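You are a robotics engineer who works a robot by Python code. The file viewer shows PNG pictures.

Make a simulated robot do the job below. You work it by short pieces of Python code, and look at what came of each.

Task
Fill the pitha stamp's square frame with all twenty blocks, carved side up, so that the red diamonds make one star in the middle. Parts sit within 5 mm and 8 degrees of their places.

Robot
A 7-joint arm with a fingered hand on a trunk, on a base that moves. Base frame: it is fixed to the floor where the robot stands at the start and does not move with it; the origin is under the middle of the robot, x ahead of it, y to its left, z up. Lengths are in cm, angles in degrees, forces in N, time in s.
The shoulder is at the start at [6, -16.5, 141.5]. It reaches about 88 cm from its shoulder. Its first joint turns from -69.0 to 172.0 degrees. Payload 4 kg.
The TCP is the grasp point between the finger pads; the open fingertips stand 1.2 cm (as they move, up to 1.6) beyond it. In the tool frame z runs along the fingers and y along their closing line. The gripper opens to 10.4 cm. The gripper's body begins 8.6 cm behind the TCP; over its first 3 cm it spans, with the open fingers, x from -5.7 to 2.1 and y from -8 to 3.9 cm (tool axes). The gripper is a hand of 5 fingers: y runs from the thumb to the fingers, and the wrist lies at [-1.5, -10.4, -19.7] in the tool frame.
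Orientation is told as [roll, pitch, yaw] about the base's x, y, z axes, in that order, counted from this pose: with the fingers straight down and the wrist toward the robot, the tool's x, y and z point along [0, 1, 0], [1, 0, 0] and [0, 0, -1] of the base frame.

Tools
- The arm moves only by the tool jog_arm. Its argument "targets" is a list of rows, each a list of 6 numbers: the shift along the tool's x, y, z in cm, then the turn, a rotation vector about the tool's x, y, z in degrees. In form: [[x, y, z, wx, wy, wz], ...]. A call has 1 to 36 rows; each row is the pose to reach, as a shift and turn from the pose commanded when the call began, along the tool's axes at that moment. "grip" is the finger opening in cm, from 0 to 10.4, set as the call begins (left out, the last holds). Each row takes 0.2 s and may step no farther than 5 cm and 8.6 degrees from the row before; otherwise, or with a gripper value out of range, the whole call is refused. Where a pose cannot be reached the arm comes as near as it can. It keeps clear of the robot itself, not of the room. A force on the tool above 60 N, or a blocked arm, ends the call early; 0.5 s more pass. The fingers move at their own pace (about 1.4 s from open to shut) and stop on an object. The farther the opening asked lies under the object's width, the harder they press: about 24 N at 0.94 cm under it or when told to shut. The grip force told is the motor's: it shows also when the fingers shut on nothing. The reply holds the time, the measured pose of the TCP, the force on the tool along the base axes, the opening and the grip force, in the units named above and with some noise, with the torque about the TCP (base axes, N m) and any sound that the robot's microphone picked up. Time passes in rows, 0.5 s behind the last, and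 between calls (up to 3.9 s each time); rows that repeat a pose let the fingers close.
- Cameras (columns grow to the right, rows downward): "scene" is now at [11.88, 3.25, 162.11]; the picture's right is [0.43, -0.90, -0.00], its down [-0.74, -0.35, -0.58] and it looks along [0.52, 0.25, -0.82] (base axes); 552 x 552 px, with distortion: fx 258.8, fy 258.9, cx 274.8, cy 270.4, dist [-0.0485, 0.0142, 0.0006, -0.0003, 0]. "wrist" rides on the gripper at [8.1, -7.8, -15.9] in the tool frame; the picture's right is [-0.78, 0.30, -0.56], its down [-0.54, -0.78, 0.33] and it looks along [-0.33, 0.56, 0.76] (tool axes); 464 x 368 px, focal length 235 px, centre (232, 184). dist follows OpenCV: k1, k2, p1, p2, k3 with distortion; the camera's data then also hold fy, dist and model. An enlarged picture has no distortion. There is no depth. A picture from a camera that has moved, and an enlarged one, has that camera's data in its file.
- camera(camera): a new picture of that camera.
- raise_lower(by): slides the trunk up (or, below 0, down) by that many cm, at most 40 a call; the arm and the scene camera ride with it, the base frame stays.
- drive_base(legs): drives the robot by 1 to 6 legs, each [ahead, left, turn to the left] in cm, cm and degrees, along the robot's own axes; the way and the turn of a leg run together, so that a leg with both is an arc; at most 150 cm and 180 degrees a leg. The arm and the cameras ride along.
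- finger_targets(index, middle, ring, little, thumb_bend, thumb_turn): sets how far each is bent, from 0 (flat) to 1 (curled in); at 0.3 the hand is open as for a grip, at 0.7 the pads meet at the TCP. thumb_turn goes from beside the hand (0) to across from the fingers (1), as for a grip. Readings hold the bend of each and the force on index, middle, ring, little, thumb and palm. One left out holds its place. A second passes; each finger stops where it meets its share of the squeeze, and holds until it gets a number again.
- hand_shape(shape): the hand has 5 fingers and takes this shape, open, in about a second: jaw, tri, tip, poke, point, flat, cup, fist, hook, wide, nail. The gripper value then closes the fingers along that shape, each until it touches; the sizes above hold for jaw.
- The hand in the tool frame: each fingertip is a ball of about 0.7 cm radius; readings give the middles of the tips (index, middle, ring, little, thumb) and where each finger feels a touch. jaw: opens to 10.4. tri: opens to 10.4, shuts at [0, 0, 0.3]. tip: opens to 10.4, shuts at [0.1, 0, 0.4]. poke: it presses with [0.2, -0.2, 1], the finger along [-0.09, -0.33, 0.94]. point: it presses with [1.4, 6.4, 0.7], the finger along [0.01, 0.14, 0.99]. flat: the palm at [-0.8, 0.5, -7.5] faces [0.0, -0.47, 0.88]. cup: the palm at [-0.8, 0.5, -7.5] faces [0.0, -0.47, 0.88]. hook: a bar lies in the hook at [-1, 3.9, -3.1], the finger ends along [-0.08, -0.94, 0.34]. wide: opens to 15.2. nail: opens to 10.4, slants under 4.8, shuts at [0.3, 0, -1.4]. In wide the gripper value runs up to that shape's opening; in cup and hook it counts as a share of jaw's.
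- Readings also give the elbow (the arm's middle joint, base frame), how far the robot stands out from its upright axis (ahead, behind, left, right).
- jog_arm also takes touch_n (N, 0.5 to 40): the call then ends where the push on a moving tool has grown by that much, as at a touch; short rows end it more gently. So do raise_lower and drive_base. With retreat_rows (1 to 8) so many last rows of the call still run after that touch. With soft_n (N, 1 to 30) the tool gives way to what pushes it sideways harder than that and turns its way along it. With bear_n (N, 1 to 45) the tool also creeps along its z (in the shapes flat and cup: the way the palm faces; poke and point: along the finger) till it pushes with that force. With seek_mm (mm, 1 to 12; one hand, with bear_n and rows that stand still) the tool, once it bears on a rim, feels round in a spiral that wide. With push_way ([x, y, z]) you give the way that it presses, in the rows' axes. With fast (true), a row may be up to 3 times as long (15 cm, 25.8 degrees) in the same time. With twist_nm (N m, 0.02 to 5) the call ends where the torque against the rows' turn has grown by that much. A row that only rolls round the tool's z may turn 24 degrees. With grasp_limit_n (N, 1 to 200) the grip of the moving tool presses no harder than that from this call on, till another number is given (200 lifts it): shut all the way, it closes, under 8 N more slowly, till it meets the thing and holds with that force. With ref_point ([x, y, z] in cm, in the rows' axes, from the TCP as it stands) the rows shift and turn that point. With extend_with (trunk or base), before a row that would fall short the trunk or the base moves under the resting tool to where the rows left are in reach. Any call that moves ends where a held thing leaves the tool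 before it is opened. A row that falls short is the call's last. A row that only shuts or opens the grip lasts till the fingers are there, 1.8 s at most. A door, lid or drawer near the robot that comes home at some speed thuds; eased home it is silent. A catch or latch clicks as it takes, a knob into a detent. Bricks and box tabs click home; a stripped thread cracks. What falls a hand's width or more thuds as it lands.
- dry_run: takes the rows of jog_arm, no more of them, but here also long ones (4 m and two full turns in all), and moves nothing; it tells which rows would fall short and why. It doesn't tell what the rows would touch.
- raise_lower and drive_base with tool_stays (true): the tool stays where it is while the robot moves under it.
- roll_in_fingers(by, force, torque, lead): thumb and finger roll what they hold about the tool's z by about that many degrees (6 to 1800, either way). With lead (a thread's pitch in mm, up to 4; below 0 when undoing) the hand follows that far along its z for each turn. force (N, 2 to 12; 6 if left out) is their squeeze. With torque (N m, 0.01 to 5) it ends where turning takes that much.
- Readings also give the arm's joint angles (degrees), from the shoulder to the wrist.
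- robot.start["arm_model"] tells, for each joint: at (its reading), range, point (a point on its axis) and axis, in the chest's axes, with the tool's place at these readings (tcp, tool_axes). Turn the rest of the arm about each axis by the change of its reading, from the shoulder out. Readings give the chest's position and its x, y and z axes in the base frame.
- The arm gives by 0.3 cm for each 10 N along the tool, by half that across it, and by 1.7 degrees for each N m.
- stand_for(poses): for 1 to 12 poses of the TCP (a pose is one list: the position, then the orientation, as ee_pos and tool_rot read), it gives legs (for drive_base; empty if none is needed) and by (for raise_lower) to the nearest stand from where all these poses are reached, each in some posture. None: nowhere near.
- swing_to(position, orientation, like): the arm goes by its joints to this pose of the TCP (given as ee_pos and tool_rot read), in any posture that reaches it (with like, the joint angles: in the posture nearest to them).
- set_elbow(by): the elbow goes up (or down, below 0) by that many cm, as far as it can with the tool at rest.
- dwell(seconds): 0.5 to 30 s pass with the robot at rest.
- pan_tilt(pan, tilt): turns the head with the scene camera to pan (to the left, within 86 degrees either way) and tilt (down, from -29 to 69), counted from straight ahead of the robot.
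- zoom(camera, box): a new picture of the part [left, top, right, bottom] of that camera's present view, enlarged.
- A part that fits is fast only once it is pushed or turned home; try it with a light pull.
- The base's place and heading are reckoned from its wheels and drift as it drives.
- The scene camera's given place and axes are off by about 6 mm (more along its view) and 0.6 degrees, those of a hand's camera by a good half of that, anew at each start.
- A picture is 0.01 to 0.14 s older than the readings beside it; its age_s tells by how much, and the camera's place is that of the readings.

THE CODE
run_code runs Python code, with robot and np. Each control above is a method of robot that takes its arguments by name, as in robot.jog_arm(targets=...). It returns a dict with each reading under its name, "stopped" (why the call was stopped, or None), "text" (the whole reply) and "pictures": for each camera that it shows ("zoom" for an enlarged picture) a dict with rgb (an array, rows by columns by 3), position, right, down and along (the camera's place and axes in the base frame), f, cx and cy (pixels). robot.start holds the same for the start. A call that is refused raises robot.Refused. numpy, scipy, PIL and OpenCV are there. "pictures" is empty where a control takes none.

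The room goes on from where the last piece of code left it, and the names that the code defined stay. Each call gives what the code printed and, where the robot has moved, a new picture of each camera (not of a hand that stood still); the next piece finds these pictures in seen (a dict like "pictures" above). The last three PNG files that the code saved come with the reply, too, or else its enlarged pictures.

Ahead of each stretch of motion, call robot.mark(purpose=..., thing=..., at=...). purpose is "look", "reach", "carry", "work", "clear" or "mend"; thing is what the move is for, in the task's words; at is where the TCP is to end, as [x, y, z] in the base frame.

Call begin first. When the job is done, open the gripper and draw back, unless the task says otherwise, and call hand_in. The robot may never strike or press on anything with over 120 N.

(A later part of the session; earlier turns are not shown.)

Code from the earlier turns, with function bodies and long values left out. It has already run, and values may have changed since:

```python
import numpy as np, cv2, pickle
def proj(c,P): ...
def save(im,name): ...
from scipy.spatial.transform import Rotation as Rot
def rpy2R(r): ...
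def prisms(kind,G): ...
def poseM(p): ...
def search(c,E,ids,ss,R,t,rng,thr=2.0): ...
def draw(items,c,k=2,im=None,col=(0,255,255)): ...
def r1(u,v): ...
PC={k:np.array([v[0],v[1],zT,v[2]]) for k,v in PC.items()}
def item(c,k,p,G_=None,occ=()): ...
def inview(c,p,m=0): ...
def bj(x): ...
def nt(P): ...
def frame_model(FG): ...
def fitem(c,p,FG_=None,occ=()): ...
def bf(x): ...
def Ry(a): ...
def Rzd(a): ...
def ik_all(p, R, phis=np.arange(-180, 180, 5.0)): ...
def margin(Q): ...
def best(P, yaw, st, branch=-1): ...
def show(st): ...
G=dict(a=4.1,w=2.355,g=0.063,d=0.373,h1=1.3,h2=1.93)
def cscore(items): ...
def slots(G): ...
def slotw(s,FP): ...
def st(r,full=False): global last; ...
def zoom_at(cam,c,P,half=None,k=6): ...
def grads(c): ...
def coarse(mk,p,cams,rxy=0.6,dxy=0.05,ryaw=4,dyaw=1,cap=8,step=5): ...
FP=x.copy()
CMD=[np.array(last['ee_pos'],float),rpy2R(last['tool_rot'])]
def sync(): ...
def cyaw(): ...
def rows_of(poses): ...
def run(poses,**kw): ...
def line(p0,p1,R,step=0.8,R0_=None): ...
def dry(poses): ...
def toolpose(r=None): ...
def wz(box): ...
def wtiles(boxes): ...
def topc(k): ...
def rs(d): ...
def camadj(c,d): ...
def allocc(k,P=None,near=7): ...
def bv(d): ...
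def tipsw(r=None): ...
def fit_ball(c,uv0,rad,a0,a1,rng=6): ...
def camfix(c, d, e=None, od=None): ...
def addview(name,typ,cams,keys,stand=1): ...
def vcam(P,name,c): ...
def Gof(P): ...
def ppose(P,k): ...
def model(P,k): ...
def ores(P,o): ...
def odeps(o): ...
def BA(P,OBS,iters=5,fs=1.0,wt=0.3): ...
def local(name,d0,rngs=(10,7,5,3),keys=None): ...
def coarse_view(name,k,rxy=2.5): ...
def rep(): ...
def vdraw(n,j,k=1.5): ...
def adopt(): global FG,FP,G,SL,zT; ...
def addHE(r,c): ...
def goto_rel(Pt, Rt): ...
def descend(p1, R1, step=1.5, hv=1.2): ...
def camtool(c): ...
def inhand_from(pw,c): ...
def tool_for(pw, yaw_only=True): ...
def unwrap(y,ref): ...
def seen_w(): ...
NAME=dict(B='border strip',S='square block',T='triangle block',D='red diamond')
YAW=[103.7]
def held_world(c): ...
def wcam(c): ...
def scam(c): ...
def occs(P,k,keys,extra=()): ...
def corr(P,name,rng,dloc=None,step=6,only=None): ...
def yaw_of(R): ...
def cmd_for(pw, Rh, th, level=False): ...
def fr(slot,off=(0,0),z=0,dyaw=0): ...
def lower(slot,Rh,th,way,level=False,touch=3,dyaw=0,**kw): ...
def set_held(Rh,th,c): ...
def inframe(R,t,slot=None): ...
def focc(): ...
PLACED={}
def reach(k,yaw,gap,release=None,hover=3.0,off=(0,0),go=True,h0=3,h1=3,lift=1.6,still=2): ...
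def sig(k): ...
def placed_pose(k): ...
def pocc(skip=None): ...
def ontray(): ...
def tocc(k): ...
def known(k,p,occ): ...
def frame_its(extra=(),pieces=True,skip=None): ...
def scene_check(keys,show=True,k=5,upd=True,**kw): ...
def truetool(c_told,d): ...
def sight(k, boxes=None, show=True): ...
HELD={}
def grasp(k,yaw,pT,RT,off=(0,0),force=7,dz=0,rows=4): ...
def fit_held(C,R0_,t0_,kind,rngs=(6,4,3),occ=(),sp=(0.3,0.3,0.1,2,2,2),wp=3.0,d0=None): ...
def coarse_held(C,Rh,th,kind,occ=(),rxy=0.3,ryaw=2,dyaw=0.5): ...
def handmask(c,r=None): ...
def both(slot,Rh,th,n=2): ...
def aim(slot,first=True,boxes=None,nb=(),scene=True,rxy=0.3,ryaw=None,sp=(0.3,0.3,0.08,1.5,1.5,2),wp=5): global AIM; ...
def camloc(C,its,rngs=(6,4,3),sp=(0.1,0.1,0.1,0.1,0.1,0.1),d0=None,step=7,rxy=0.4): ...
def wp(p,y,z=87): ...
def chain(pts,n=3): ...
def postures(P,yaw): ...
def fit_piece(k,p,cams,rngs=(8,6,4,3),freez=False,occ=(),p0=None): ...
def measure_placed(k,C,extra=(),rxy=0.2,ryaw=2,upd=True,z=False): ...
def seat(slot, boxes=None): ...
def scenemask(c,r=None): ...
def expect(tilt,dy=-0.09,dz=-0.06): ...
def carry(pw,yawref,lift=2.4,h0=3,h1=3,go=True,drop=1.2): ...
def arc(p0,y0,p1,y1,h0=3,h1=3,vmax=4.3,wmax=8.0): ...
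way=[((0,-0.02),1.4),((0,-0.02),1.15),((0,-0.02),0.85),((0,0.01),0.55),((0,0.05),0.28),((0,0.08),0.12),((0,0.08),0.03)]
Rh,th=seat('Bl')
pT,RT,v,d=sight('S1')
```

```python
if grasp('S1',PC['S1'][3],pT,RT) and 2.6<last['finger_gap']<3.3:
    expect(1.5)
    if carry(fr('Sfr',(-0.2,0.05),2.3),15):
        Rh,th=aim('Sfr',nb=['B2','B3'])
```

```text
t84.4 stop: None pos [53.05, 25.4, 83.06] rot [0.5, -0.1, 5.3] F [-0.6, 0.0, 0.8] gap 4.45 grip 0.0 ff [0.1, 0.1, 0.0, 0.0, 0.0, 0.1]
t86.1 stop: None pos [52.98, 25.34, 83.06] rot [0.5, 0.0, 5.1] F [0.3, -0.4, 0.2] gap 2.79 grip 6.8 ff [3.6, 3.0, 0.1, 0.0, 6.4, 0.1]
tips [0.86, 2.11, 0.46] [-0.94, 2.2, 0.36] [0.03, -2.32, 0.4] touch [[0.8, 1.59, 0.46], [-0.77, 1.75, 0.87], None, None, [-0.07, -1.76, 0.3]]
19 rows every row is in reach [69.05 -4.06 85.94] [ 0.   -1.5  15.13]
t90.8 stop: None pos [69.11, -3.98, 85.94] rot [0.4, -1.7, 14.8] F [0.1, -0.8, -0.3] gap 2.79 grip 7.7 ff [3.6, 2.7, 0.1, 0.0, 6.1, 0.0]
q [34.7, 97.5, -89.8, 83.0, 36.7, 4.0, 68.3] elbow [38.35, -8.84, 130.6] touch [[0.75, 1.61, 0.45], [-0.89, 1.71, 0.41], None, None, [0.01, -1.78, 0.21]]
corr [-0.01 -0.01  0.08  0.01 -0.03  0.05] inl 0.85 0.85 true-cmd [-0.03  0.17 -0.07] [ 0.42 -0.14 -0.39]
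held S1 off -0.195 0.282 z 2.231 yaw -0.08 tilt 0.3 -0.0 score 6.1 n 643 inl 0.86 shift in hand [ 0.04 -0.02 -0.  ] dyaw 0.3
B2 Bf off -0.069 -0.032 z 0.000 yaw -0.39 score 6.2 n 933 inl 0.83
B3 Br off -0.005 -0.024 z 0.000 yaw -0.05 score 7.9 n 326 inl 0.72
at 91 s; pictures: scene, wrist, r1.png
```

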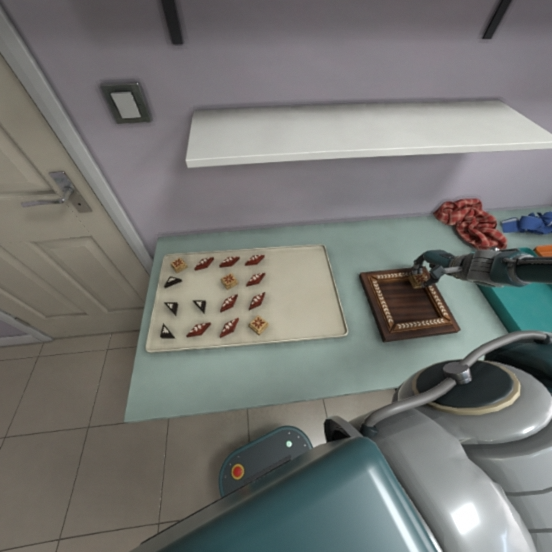

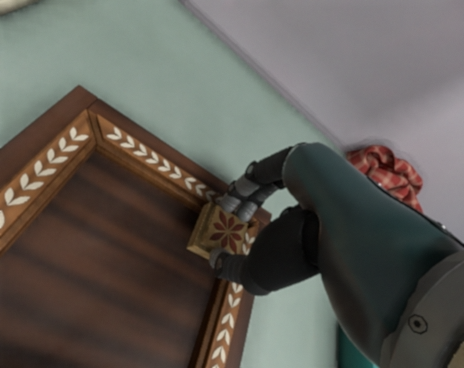

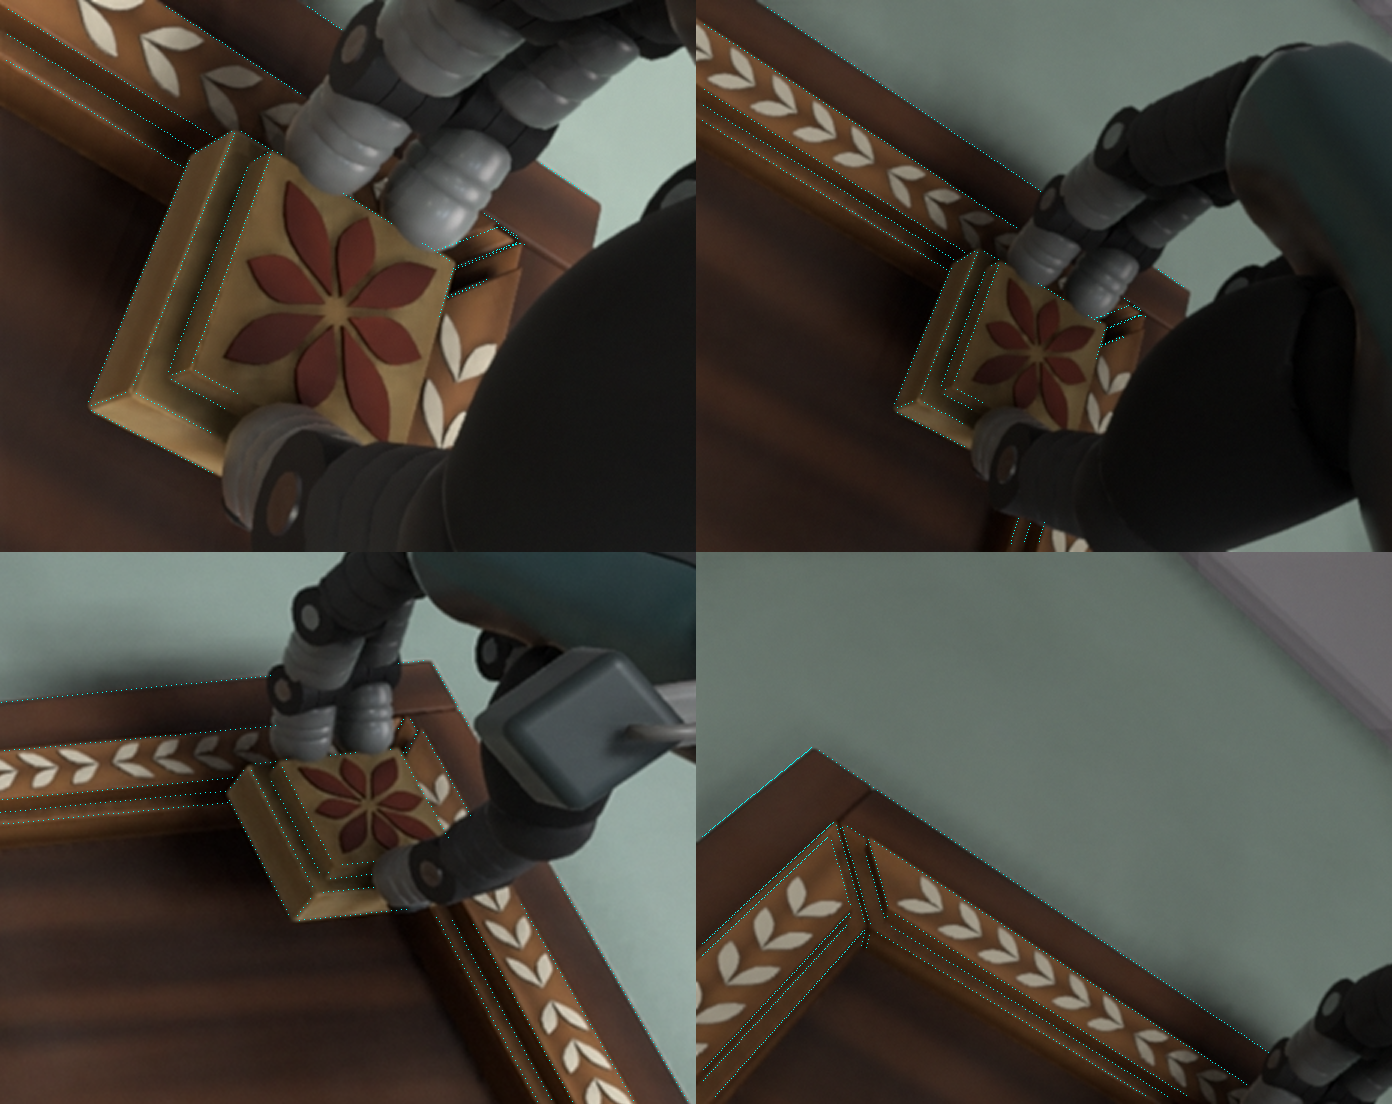

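```python
way=[((-0.2,0.15),1.9),((-0.2,0.12),1.45),((-0.2,0.12),1.05),((-0.1,0.04),0.85),((0.02,-0.06),0.8),((0.12,-0.14),0.78),((0.14,-0.15),0.72)]
lower('Sfr',Rh,th,way,touch=4);print(last['joint angles'],last.get('touch'))
Rh,th=seat('Sfr')
```

```text
t92.5 stop: None pos [69.4, -4.25, 84.44] rot [0.4, -1.5, 15.3] F [-1.5, 0.1, 0.7] gap 2.77 grip 6.7 ff [5.6, 2.3, 0.0, 0.0, 6.6, 0.0]
[35.2, 94.9, -91.5, 79.5, 37.8, 5.9, 67.0] [[0.72, 1.76, 0.64], [-0.93, 1.68, 0.4], None, None, [-0.03, -1.75, 0.34]]
seat S1 off -0.015 -0.121 z 0.758 yaw 0.41 tilt 0.3 -0.1 | refit off -0.025 -0.075 z 0.761 yaw -0.10 tilt 0.2 -0.7 inl 0.74 0.75 true-cmd [-0.18  0.16 -0.03]
at 93 s; pictures: scene, wrist, r1.png
```

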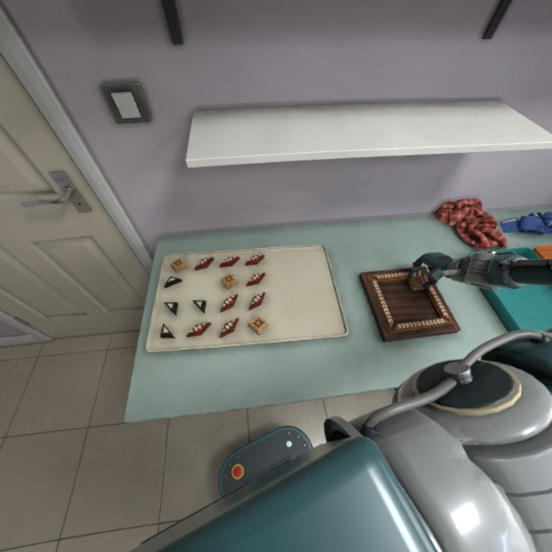

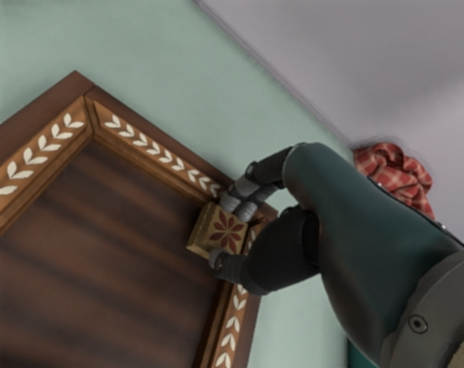

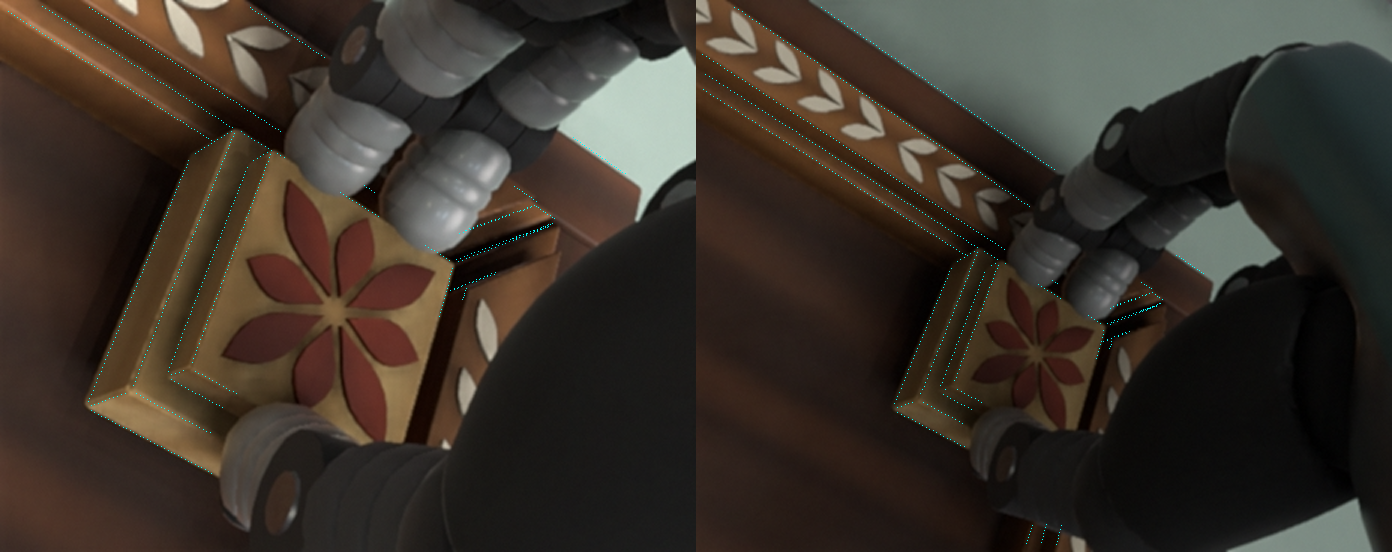

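```python
PLACED['S1']=dict(slot='Sfr',off=np.array([0.0,-0.09,0.0]))
PLACED['B3']['off']=np.array([0.05,-0.025,-0.02]);PLACED['B2']['off']=np.array([-0.07,0.01,-0.45]);PLACED['B4']['off']=np.array([0.04,0.02,0.0])
YAW[0]=15
reach('S2',PC['S2'][3],4.5,release=3.9);HELD.clear()
scene_check(['S1','B2','B4'],upd=False)
pT,RT,v,d=sight('S2')
```

```text
22 rows every row is in reach [48.77 42.59 86.04] 57.32750936887196
t94.6 stop: None pos [69.46, -4.25, 86.04] rot [0.3, -0.3, 15.3] F [-0.3, 0.9, -0.3] gap 3.86 grip 0.1 ff [0.0, 0.1, 0.0, 0.0, 0.0, 0.0]
t99.3 stop: None pos [48.79, 42.7, 86.14] rot [0.2, 0.0, 57.0] F [0.4, 0.7, -0.5] gap 4.3 grip 0.0 ff [0.1, 0.0, 0.0, 0.1, 0.0, 0.1]
q [32.6, 59.8, -70.2, 123.4, 21.9, -52.1, 50.6] elbow [45.76, 2.07, 112.94]
scene corr [ 0.06 -0.02 -0.06 -0.    0.    0.  ] inl 0.96
S1 not seen
B2 not seen
B4 Bl off 0.098 0.088 z 0.000 yaw 0.12 score 7.6 n 47 inl 0.98
corr [-0.   -0.02  0.11  0.01 -0.   -0.01] inl 0.81 S2 [48.77 42.59 80.57 57.51] moved [-0.   -0.    0.    0.18] n 274 inl 0.77 true-cmd [-0.05  0.17  0.18] [ 0.23 -0.02 -0.33]
at 99 s; pictures: scene, wrist, sc.png, r1.png
```

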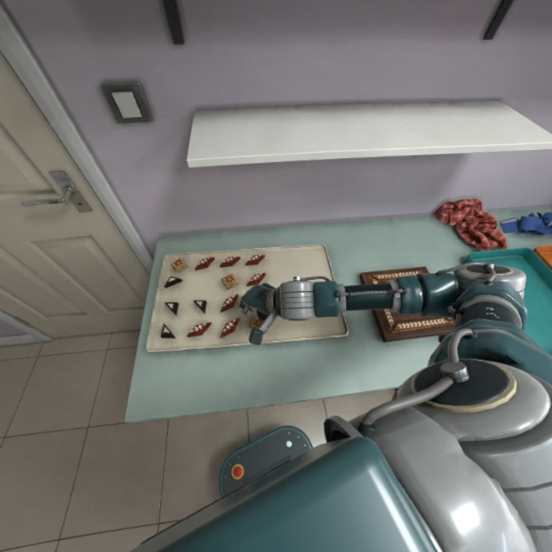

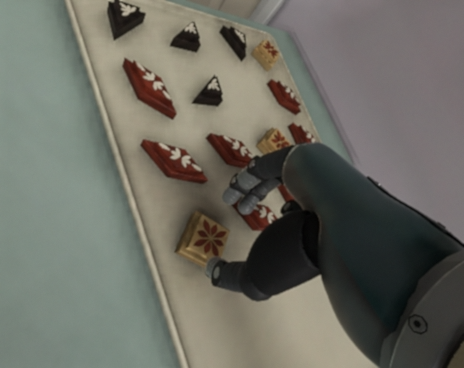

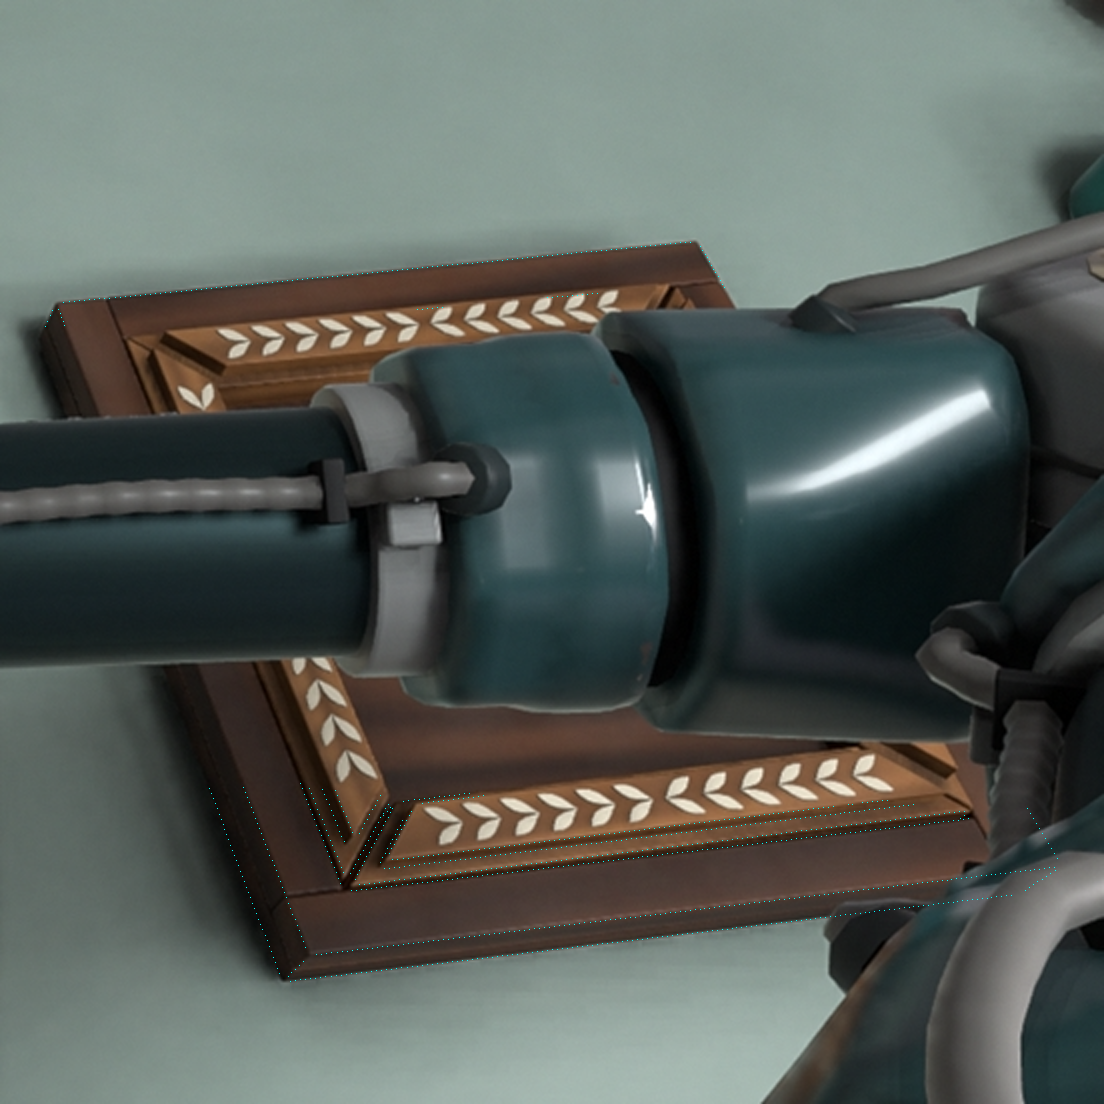

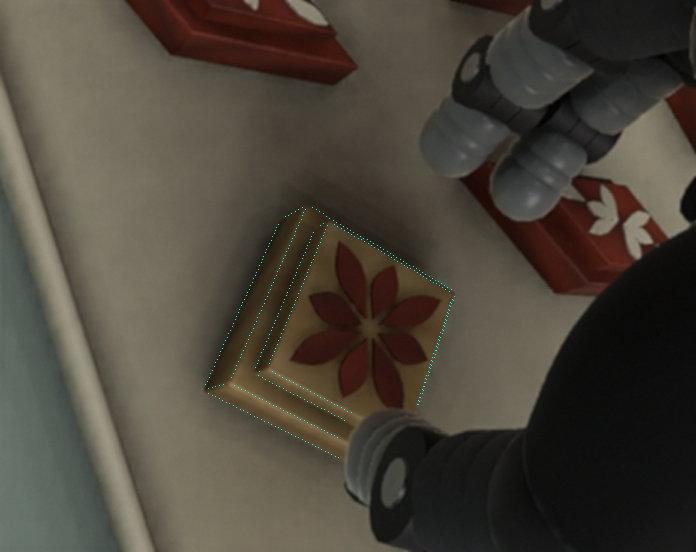

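```python
def polyw(k,p,level=0):
    R,t=poseM(p);return prisms(k[0],G)[level][0]@R[:2,:2].T+t[:2]
def pdist(q,P):
    return -cv2.pointPolygonTest((P*100).astype(np.float32),(float(q[0]*100),float(q[1]*100)),True)/100
def clearance(k,yaw,off=(0,0)):
    R=rpy2R([0,0,yaw]);c=np.r_[PC[k][:2],0]+R@np.r_[off,0];tp=np.array(last['fingertips']);out={}
    for j in range(5):
        if tp[j,2]<-2: continue
        q=c+R@tp[j];dd=[(pdist(q,polyw(o,PC[o])),o) for o in ontray() if o!=k]
        if dd: out[j]=(round(min(dd)[0],2),min(dd)[1])
    print('tip clearance',out)
clearance('S2',PC['S2'][3])
if grasp('S2',PC['S2'][3],pT,RT) and 2.6<last['finger_gap']<3.3:
    expect(1.2)
    if carry(fr('Snr',(0.12,0.12),2.3),105):
        Rh,th=aim('Snr',nb=['S1','B1','B3'])
```

```text
tip clearance {0: (3.13, 'D7'), 1: (2.75, 'D5'), 4: (8.65, 'D5')}
t100.6 stop: None pos [48.85, 42.65, 83.04] rot [-0.1, -0.4, 57.6] F [-0.4, -0.2, -0.3] gap 4.3 grip 0.0 ff [0.1, 0.1, 0.0, 0.0, 0.1, 0.0]
t102.3 stop: None pos [48.83, 42.35, 82.94] rot [0.0, -0.4, 57.5] F [0.2, 0.0, 2.3] gap 2.68 grip 7.0 ff [5.3, 3.2, 0.0, 0.1, 8.1, 0.0]
tips [0.9, 1.85, 0.4] [-0.87, 2.12, 0.38] [-0.07, -2.51, 0.32] touch [[0.88, 1.53, 0.57], [-0.78, 1.73, 0.95], None, None, [-0.05, -1.93, 0.41]]
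25 rows every row is in reach [59.72 -6.51 85.95] [ 0.   -1.2  15.13]
t108.5 stop: None pos [59.63, -6.53, 85.91] rot [0.0, -1.3, 15.2] F [-0.4, 0.6, -1.1] gap 2.62 grip 6.7 ff [5.1, 2.6, 0.0, 0.1, 7.2, 0.0]
q [76.1, 112.3, -127.5, 95.2, -42.3, 1.5, 132.5] elbow [28.92, -12.91, 130.32] touch [[0.8, 1.48, 0.57], [-0.86, 1.72, 0.69], None, None, [-0.03, -1.87, 0.43]]
corr [ 0.02  0.04 -0.04  0.03 -0.03 -0.03] inl 0.78 0.76 true-cmd [-0.09  0.11 -0.11] [-0.01 -0.07  0.02]
held S2 off 0.147 0.328 z 2.267 yaw 1.35 tilt 0.2 0.3 score 5.7 n 675 inl 0.87 shift in hand [ 0.08  0.08 -0.08] dyaw 1.3
S1 Sfr off -0.031 -0.143 z 0.000 yaw 4.88 score 5.6 n 176 inl 0.65
B1 Bn off 0.015 0.020 z 0.000 yaw 0.38 score 6.3 n 1087 inl 0.88
B3 Br off 0.075 -0.013 z 0.000 yaw -0.06 score 7.3 n 98 inl 0.90
at 109 s; pictures: scene, wrist, r1.png
```

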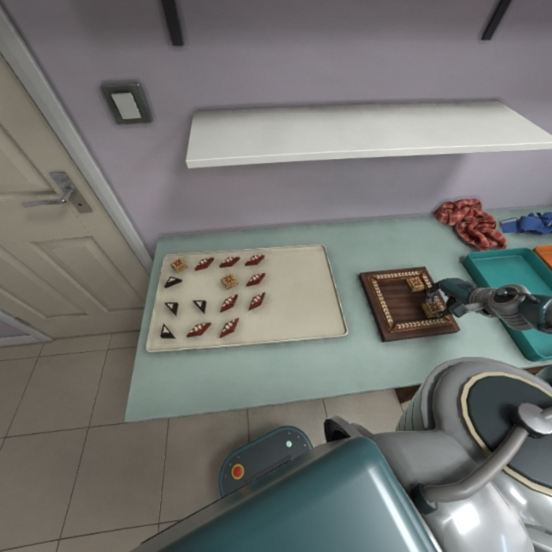

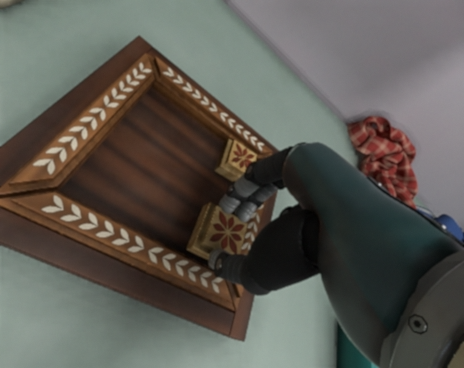

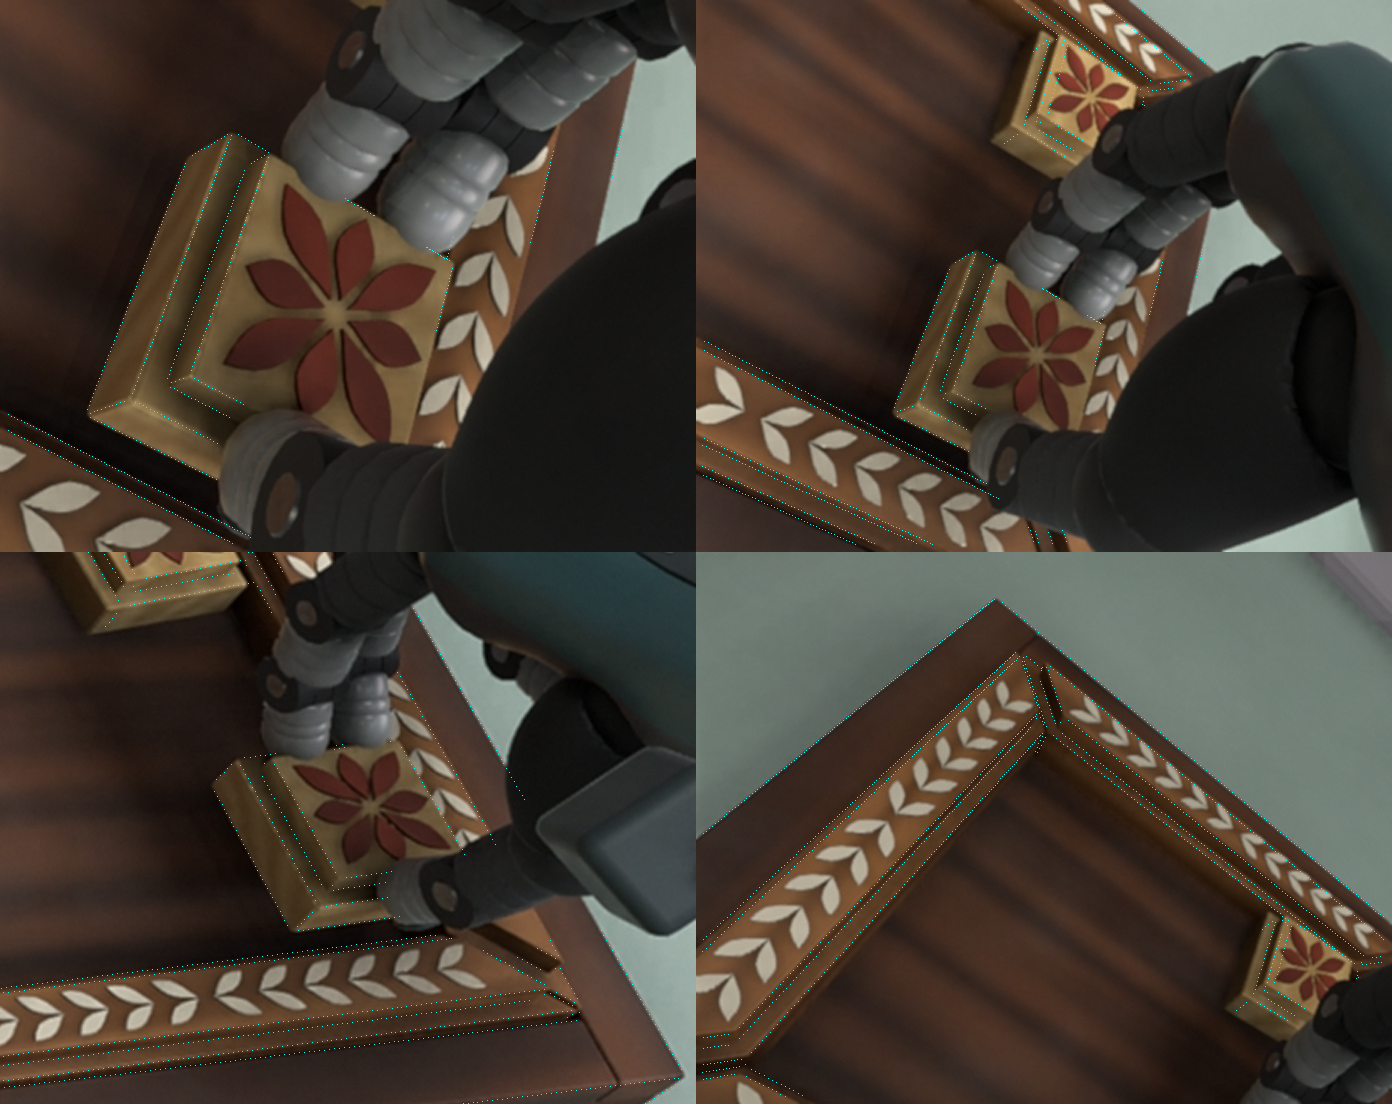

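```python
PLACED['S1']['off']=np.array([0.0,-0.09,0.0])
ho=[(prisms('S',G),Rh,th)]
def close_pair(slot,extra=(),kw=6,ks=6):
    P=slotw(slot,FP)[:3]+[0,0,1];W=seen_w();out=[]
    cw=camadj(wcam(handmask(zoom_at('wrist',wcam(W),P,k=kw))),AIM['d'])
    c0=scenemask(zoom_at('scene',robot.camera(camera='scene')['pictures']['scene'],P,k=ks))
    Cs,ds,is_=camloc([scam(c0)],frame_its(extra,pieces=False),rngs=(4,3),sp=(0.05,)*6,step=4)
    return cw,Cs[0]
cw,cs_=close_pair('Sfr',ho)
p=placed_pose('S1');oc=pocc('S1')+ho
(R2,t2),dd,i=fit_held([cw,cs_],*poseM(p),'S',rngs=(10,7,5,3),occ=oc,sp=(0.3,0.3,0.3,8,8,6),wp=1);print(inframe(R2,t2,'Sfr'),i['inl'])
a=draw([(cw,prisms('S',G),R2,t2,oc)],cw,k=2);b=draw([(cs_,prisms('S',G),R2,t2,oc)],cs_,k=4)[1104-368:1104+368,1104-368:1104+368]
save(np.hstack([a,b]),'r1.png')
```

```text
off -0.084 -0.184 z 0.076 yaw 1.63 tilt -0.3 3.2 0.6774847870182555
at 109 s; pictures: r1.png
```

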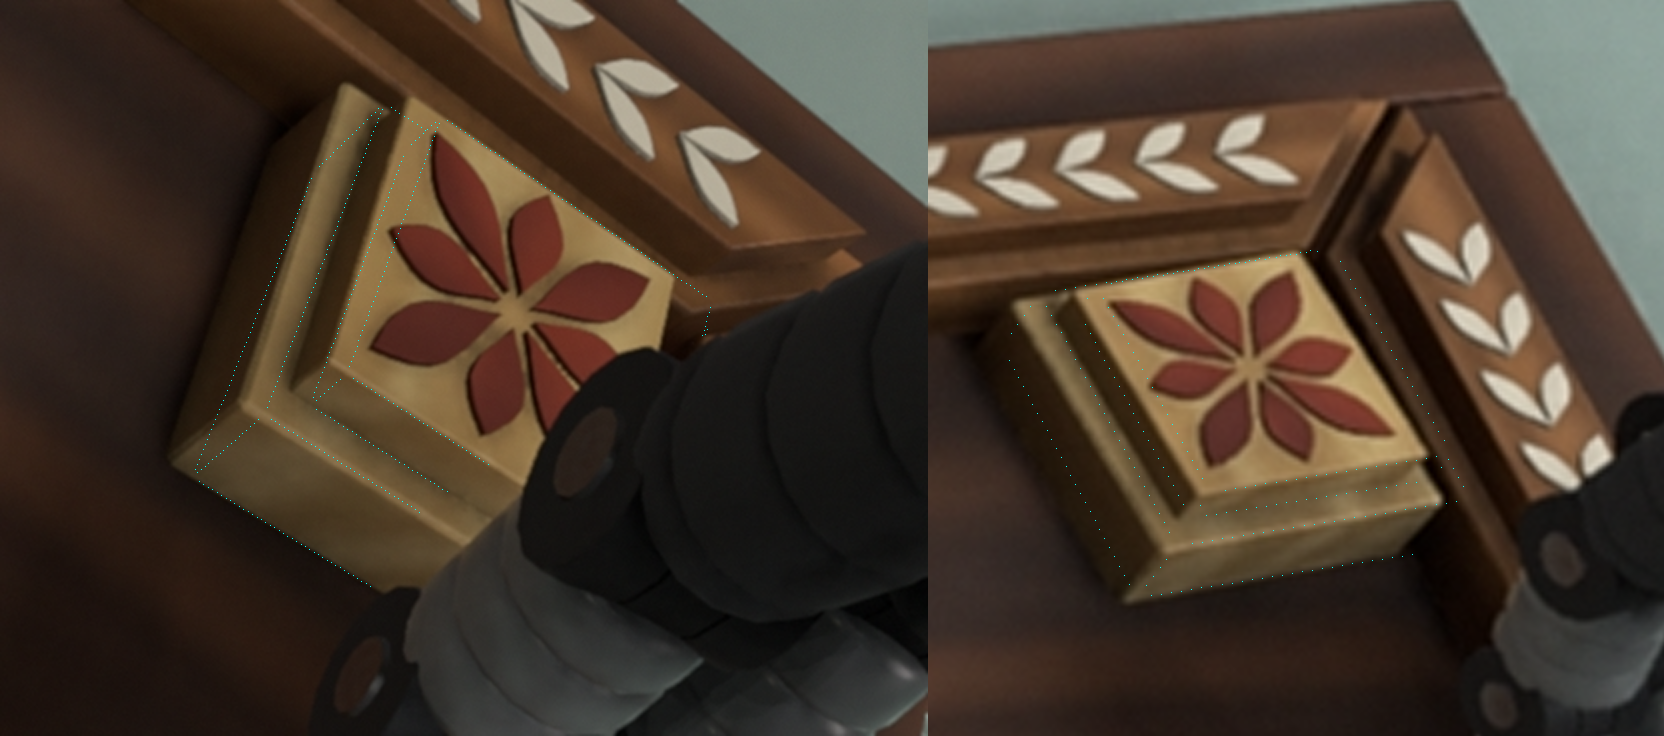

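```python
measure_placed('S1',[cw,cs_],ho,rxy=0.5,ryaw=6)
R2,t2=poseM(placed_pose('S1'))
a=draw([(cw,prisms('S',G),R2,t2,oc)],cw,k=2);b=draw([(cs_,prisms('S',G),R2,t2,oc)],cs_,k=4)[1104-368:1104+368,1104-368:1104+368]
save(np.hstack([a,b]),'r1.png')
for j in ['B2','B3']: measure_placed(j,[cw,cs_]+AIM['CC'],ho,rxy=0.12,ryaw=0.5)
```

```text
S1 Sfr off -0.050 0.232 z 0.000 yaw 4.78 score 7.2 n 374 inl 0.80
B2 Bf off 0.016 0.078 z 0.000 yaw 0.16 score 7.0 n 870 inl 0.84
B3 Br off 0.042 -0.042 z 0.000 yaw -0.11 score 7.4 n 238 inl 0.87
at 109 s; pictures: r1.png
```

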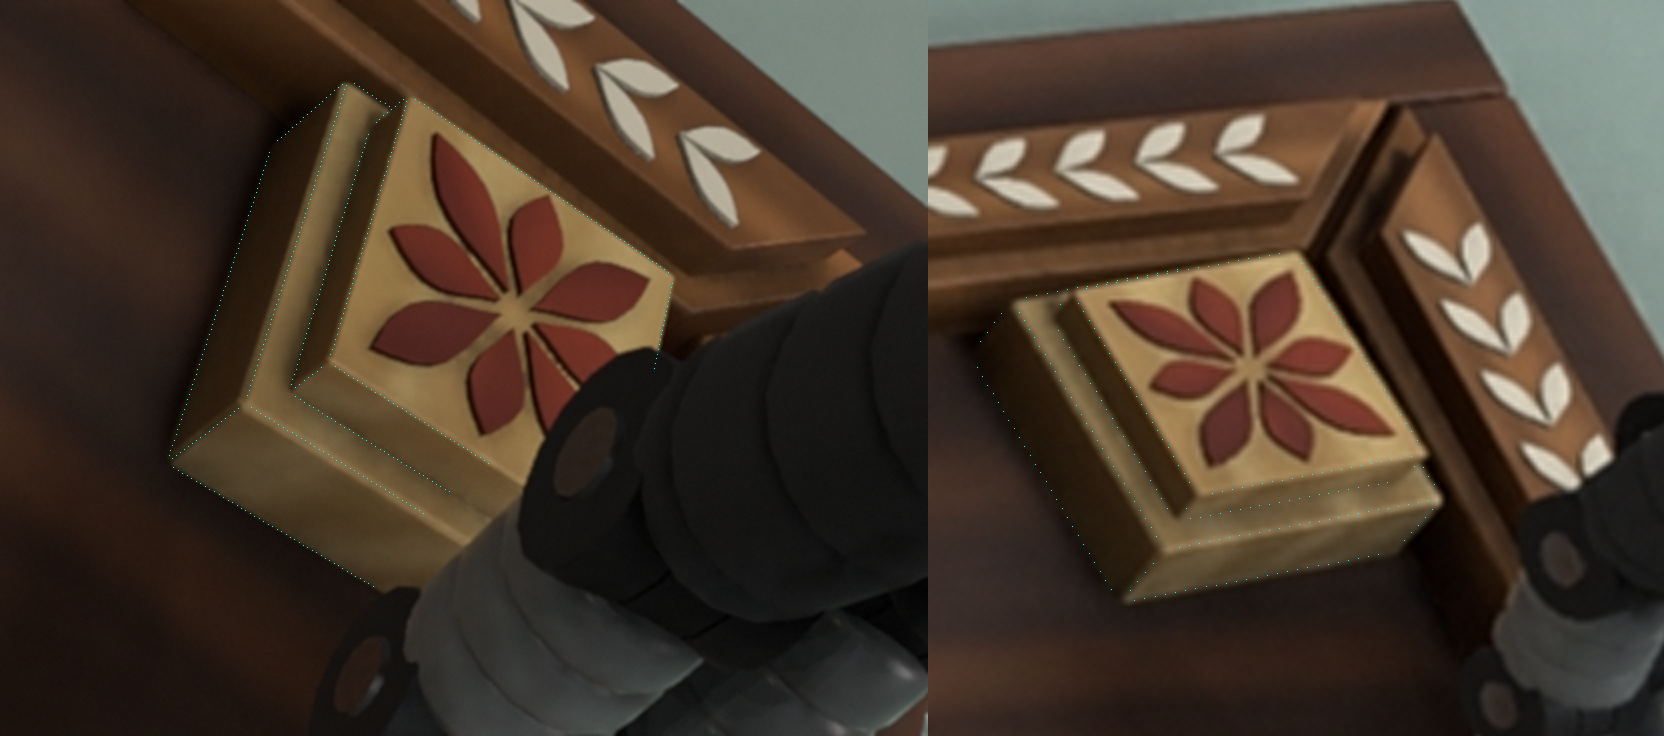

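```python
way=[((0.14,0.2),1.9),((0.12,0.1),1.5),((0.1,0.06),1.15),((0.04,-0.03),0.95),((-0.05,-0.12),0.88),((-0.06,-0.13),0.85)]
lower('Snr',Rh,th,way,touch=3);print(last['joint angles'],last.get('touch'))
Rh,th=seat('Snr')
```

```text
t109.9 stop: None pos [59.68, -6.81, 84.46] rot [0.4, -1.4, 13.9] F [1.3, 0.5, 0.7] gap 2.61 grip 6.3 ff [5.3, 2.9, 0.0, 0.1, 9.9, 0.0]
[82.2, 112.0, -133.3, 93.0, -41.7, 1.5, 131.6] [[0.95, 1.58, 0.43], [-0.78, 1.69, 0.73], None, None, [0.06, -1.97, 0.55]]
seat S2 off 0.134 0.000 z 0.916 yaw 0.09 tilt 0.3 -0.2 | refit off 0.157 0.011 z 0.921 yaw 0.18 tilt -0.1 -0.2 inl 0.73 0.81 true-cmd [ 0.07  0.27 -0.05]
at 110 s; pictures: scene, wrist, r1.png
```

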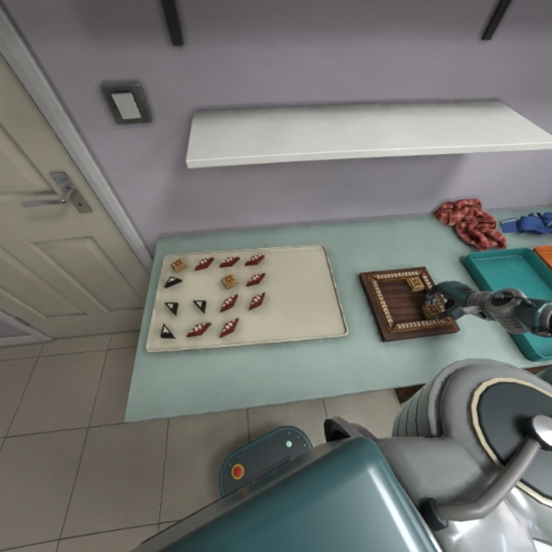

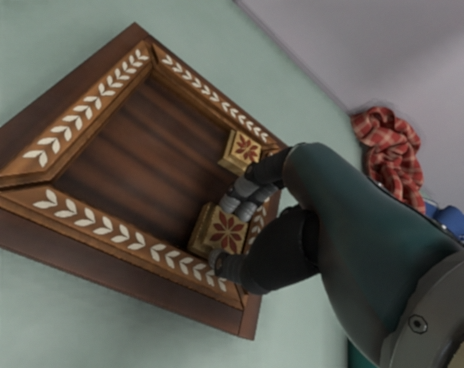

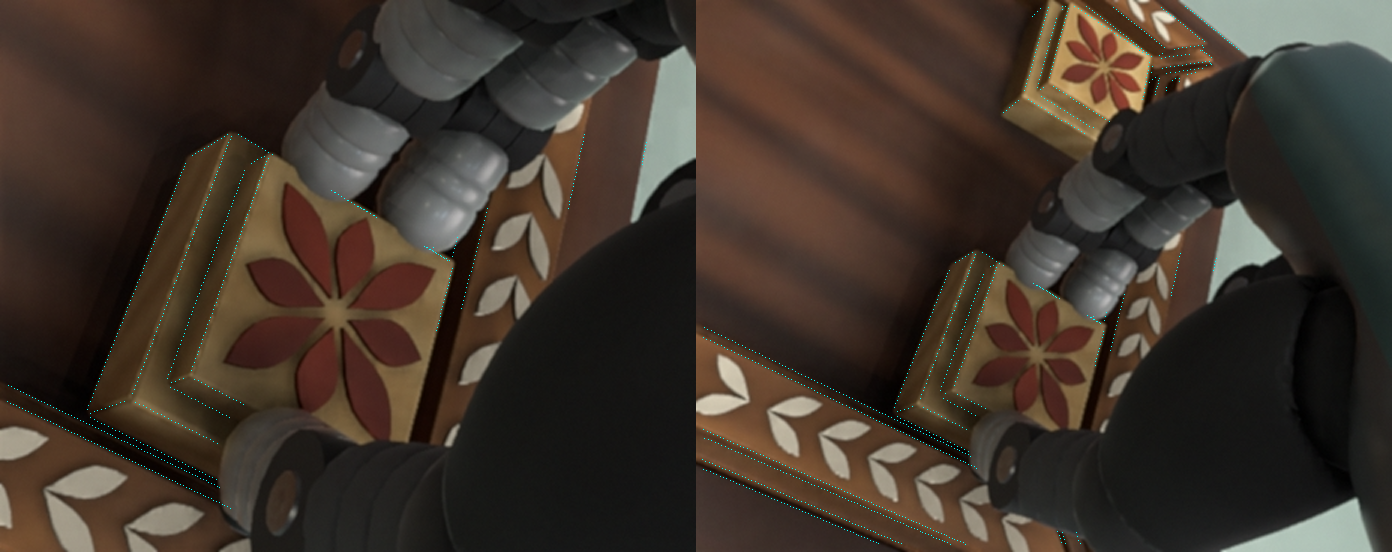

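```python
ps=[cmd_for(fr('Snr',o,z),Rh,th) for o,z in [((0.13,0),1.0),((0.08,-0.06),1.02),((0.06,-0.08),1.0)]]
robot.mark(purpose='carry',thing='square block',at=ps[-1][0].tolist())
run(ps,grasp_limit_n=2.0);print(last['fingertips'],last.get('touch'))
Rh,th=seat('Snr')
def letgo(gap,up=0.6):
    p0=CMD[0].copy();ps=[(p0,CMD[1])]*2+[(p0+[0,0,up],CMD[1])]
    robot.mark(purpose='clear',thing=NAME[HELD['k'][0]],at=ps[-1][0].tolist());return run(ps,grip=gap)
def landed(k,slot,off0,others=(),rxy=0.45,ryaw=6,z=False):
    global AIM
    W=seen_w();addHE(last,W)
    v=wtiles([[165,185,295,288],[130,130,330,289],[40,20,270,202],[40,150,270,332],[150,186,380,368]])
    PLACED.pop(k,None);ho=[(prisms(k[0],G),)+poseM(fr(slot,off0))]
    CC,d,i=camloc([wcam(c) for c in v],frame_its(ho),rngs=(5,4,3));Wt=camadj(W,d)
    c0=scenemask(zoom_at('scene',robot.camera(camera='scene')['pictures']['scene'],(fr(slot)[:3]+FP[:3])/2+[0,0,1],k=6))
    Cs,ds,is_=camloc([scam(c0)],frame_its(ho),rngs=(4,3),sp=(0.05,)*6,step=4)
    PLACED[k]=dict(slot=slot,off=np.r_[off0,0.0]);HELD.clear()
    measure_placed(k,CC[:2]+Cs,rxy=rxy,ryaw=ryaw,z=z)
    for j in others: measure_placed(j,CC+Cs,rxy=0.15,ryaw=1 if j[0]=='B' else 3)
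    its=frame_its();ims=[draw([(CC[0],)+it for it in its],CC[0],k=1.5)]
    im=draw([(Cs[0],)+it for it in its],Cs[0],k=2);uv=proj(Cs[0],fr(slot)[:3]+[0,0,1])[0]*2
    u=int(np.clip(uv[0],348,1104-348));v_=int(np.clip(uv[1],276,1104-276));ims.append(im[v_-276:v_+276,u-348:u+348]);save(np.hstack(ims),'r1.png')
    AIM=dict(CC=CC,Cs=Cs,raw=v,d=d,W=W,Wt=Wt);p,R=camtool(Wt);print('true-cmd',(p-CMD[0]).round(2),'inl %.2f %.2f'%(i['inl'],is_['inl']));return p,R
letgo(3.9)
pT,RT=landed('S2','Snr',(0,-0.05))
```

```text
t111.0 stop: None pos [59.64, -6.88, 84.55] rot [0.4, -1.4, 13.9] F [2.2, 0.7, 0.1] gap 2.76 grip 2.3 ff [3.5, 1.2, 0.0, 0.0, 6.5, 0.0]
[[0.89, 2.02, 0.52], [-0.87, 2.12, 0.38], [-2.46, -0.55, -6.09], [-3.52, -0.65, -6.79], [0.07, -2.4, 0.22]] [[0.88, 1.6, 0.47], [-0.87, 1.66, 0.41], None, None, [0.24, -2.11, 0.62]]
seat S2 off 0.065 -0.072 z 0.998 yaw 0.10 tilt 0.3 -0.2 | refit off 0.090 -0.028 z 1.001 yaw -0.40 tilt 0.1 0.4 inl 0.72 0.80 true-cmd [ 0.08  0.28 -0.05]
t113.0 stop: None pos [59.8, -6.99, 85.36] rot [0.4, -1.5, 13.9] F [4.0, 0.4, 0.7] gap 3.91 grip 0.1 ff [0.0, 0.1, 0.1, 0.0, 3.6, 0.0]
S2 Snr off 0.206 0.161 z 0.000 yaw 1.82 score 6.6 n 576 inl 0.74
true-cmd [ 0.13  0.25 -0.03] inl 0.78 0.81
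at 113 s; pictures: scene, wrist, r1.png
```

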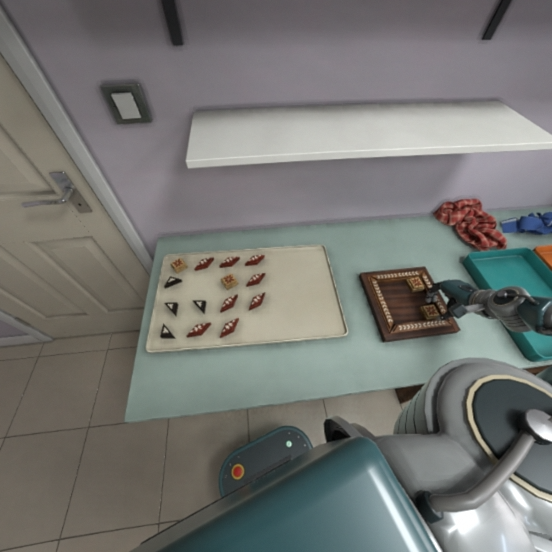

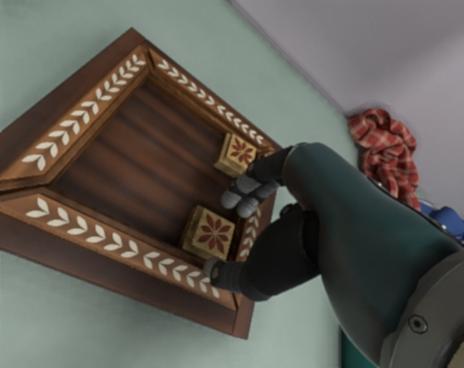

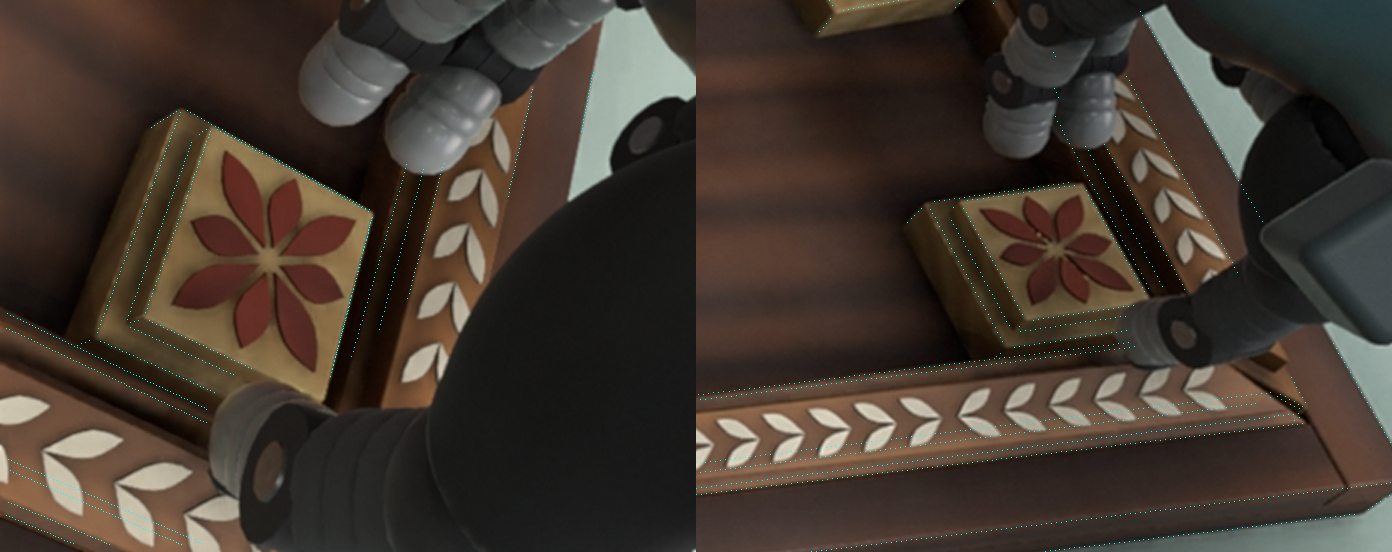

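```python
print(last['text'])
C=AIM['CC'][:2]+[AIM['CC'][3]]+AIM['Cs'];oc=focc()
best_=None
for tl in (-8,-14,-20,-26):
    R0_,t0_=poseM(placed_pose('B1'));ax=Rzd(FP[3])@np.array([0,1.,0]);Rr=Rot.from_rotvec(ax*np.radians(tl)).as_matrix()
    piv=t0_+R0_@np.array([-1.15,0,0]);t1=piv+Rr@(t0_-piv)+Rzd(FP[3])@np.array([1.09*np.tan(np.radians(-tl))-0.1,0,0])
    (R2,t2),dd,i=fit_held(C,Rr@R0_,t1,'B',rngs=(10,7,5,3),occ=oc,sp=(0.3,0.3,0.3,8,8,6),wp=1);print(tl,inframe(R2,t2,'Bn'),i['inl'],i['n'])
    if best_ is None or i['inl']>best_[0]: best_=(i['inl'],R2,t2)
_,R2,t2=best_
save(np.hstack([draw([(C[2],prisms('B',G),R2,t2,oc)],C[2],k=2),draw([(C[3],prisms('B',G),R2,t2,oc)],C[3],k=2)[368:]]),'r1.png')
zt=wz([185,245,262,306]);save(cv2.resize(zt['rgb'],None,fx=2,fy=2,interpolation=cv2.INTER_CUBIC),'r2.png')
```

```text
time: 113.0
ee_pos: [59.8, -6.99, 85.36]
tool_rot: [0.4, -1.5, 13.9]
contact_force: [4.0, 0.4, 0.7]
ft_torque: [-0.01, 0.01, -0.01]
finger_gap: 3.91
grip_force: 0.1
shape: tri
bend: [0.55, 0.55, 0.99, 1.0, 0.53, 1.0]
finger forces: [0.0, 0.1, 0.1, 0.0, 3.6, 0.0]
fingertips: [[0.91, 2.67, 0.48], [-0.89, 2.62, 0.4], [-2.46, -0.55, -6.09], [-3.71, -0.72, -6.75], [0.04, -3.09, 0.35]]
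touch: [-, -, -, -, [0.56, -3.4, 1.12]]
joint angles: [79.4, 112.3, -130.5, 93.8, -41.4, 1.6, 131.9]
elbow: [28.96, -12.99, 129.63]
joints allow a turn about the tool's z of: [170.0, -100.0]
trunk travel left (down, up): [-78.3, 12.7]
robot x, y, heading: [6.68, 30.38, 32.9]
stands out: [29.5, 24.0, 24.0, 66.8]
chest position: [7.4, 30.25, 128.64]
chest axes: [[0.839, 0.5441, -0.0005], [-0.5441, 0.839, 0.0047], [0.003, -0.0037, 1.0]]
head pan, tilt: [-24.9, 54.0]
-8 off 0.030 -0.096 z 0.056 yaw 0.12 tilt -7.3 0.9 0.6448900388098319 1546
-14 off 0.233 -0.174 z 0.005 yaw 0.09 tilt -15.9 0.3 0.6445233265720081 1972
-20 off 0.367 -0.104 z 0.228 yaw 0.06 tilt -23.3 0.3 0.7870099473376243 1709
-26 off 0.366 -0.106 z 0.229 yaw 0.04 tilt -23.3 0.3 0.7896305125148987 1678
at 113 s; pictures: r2.png
```

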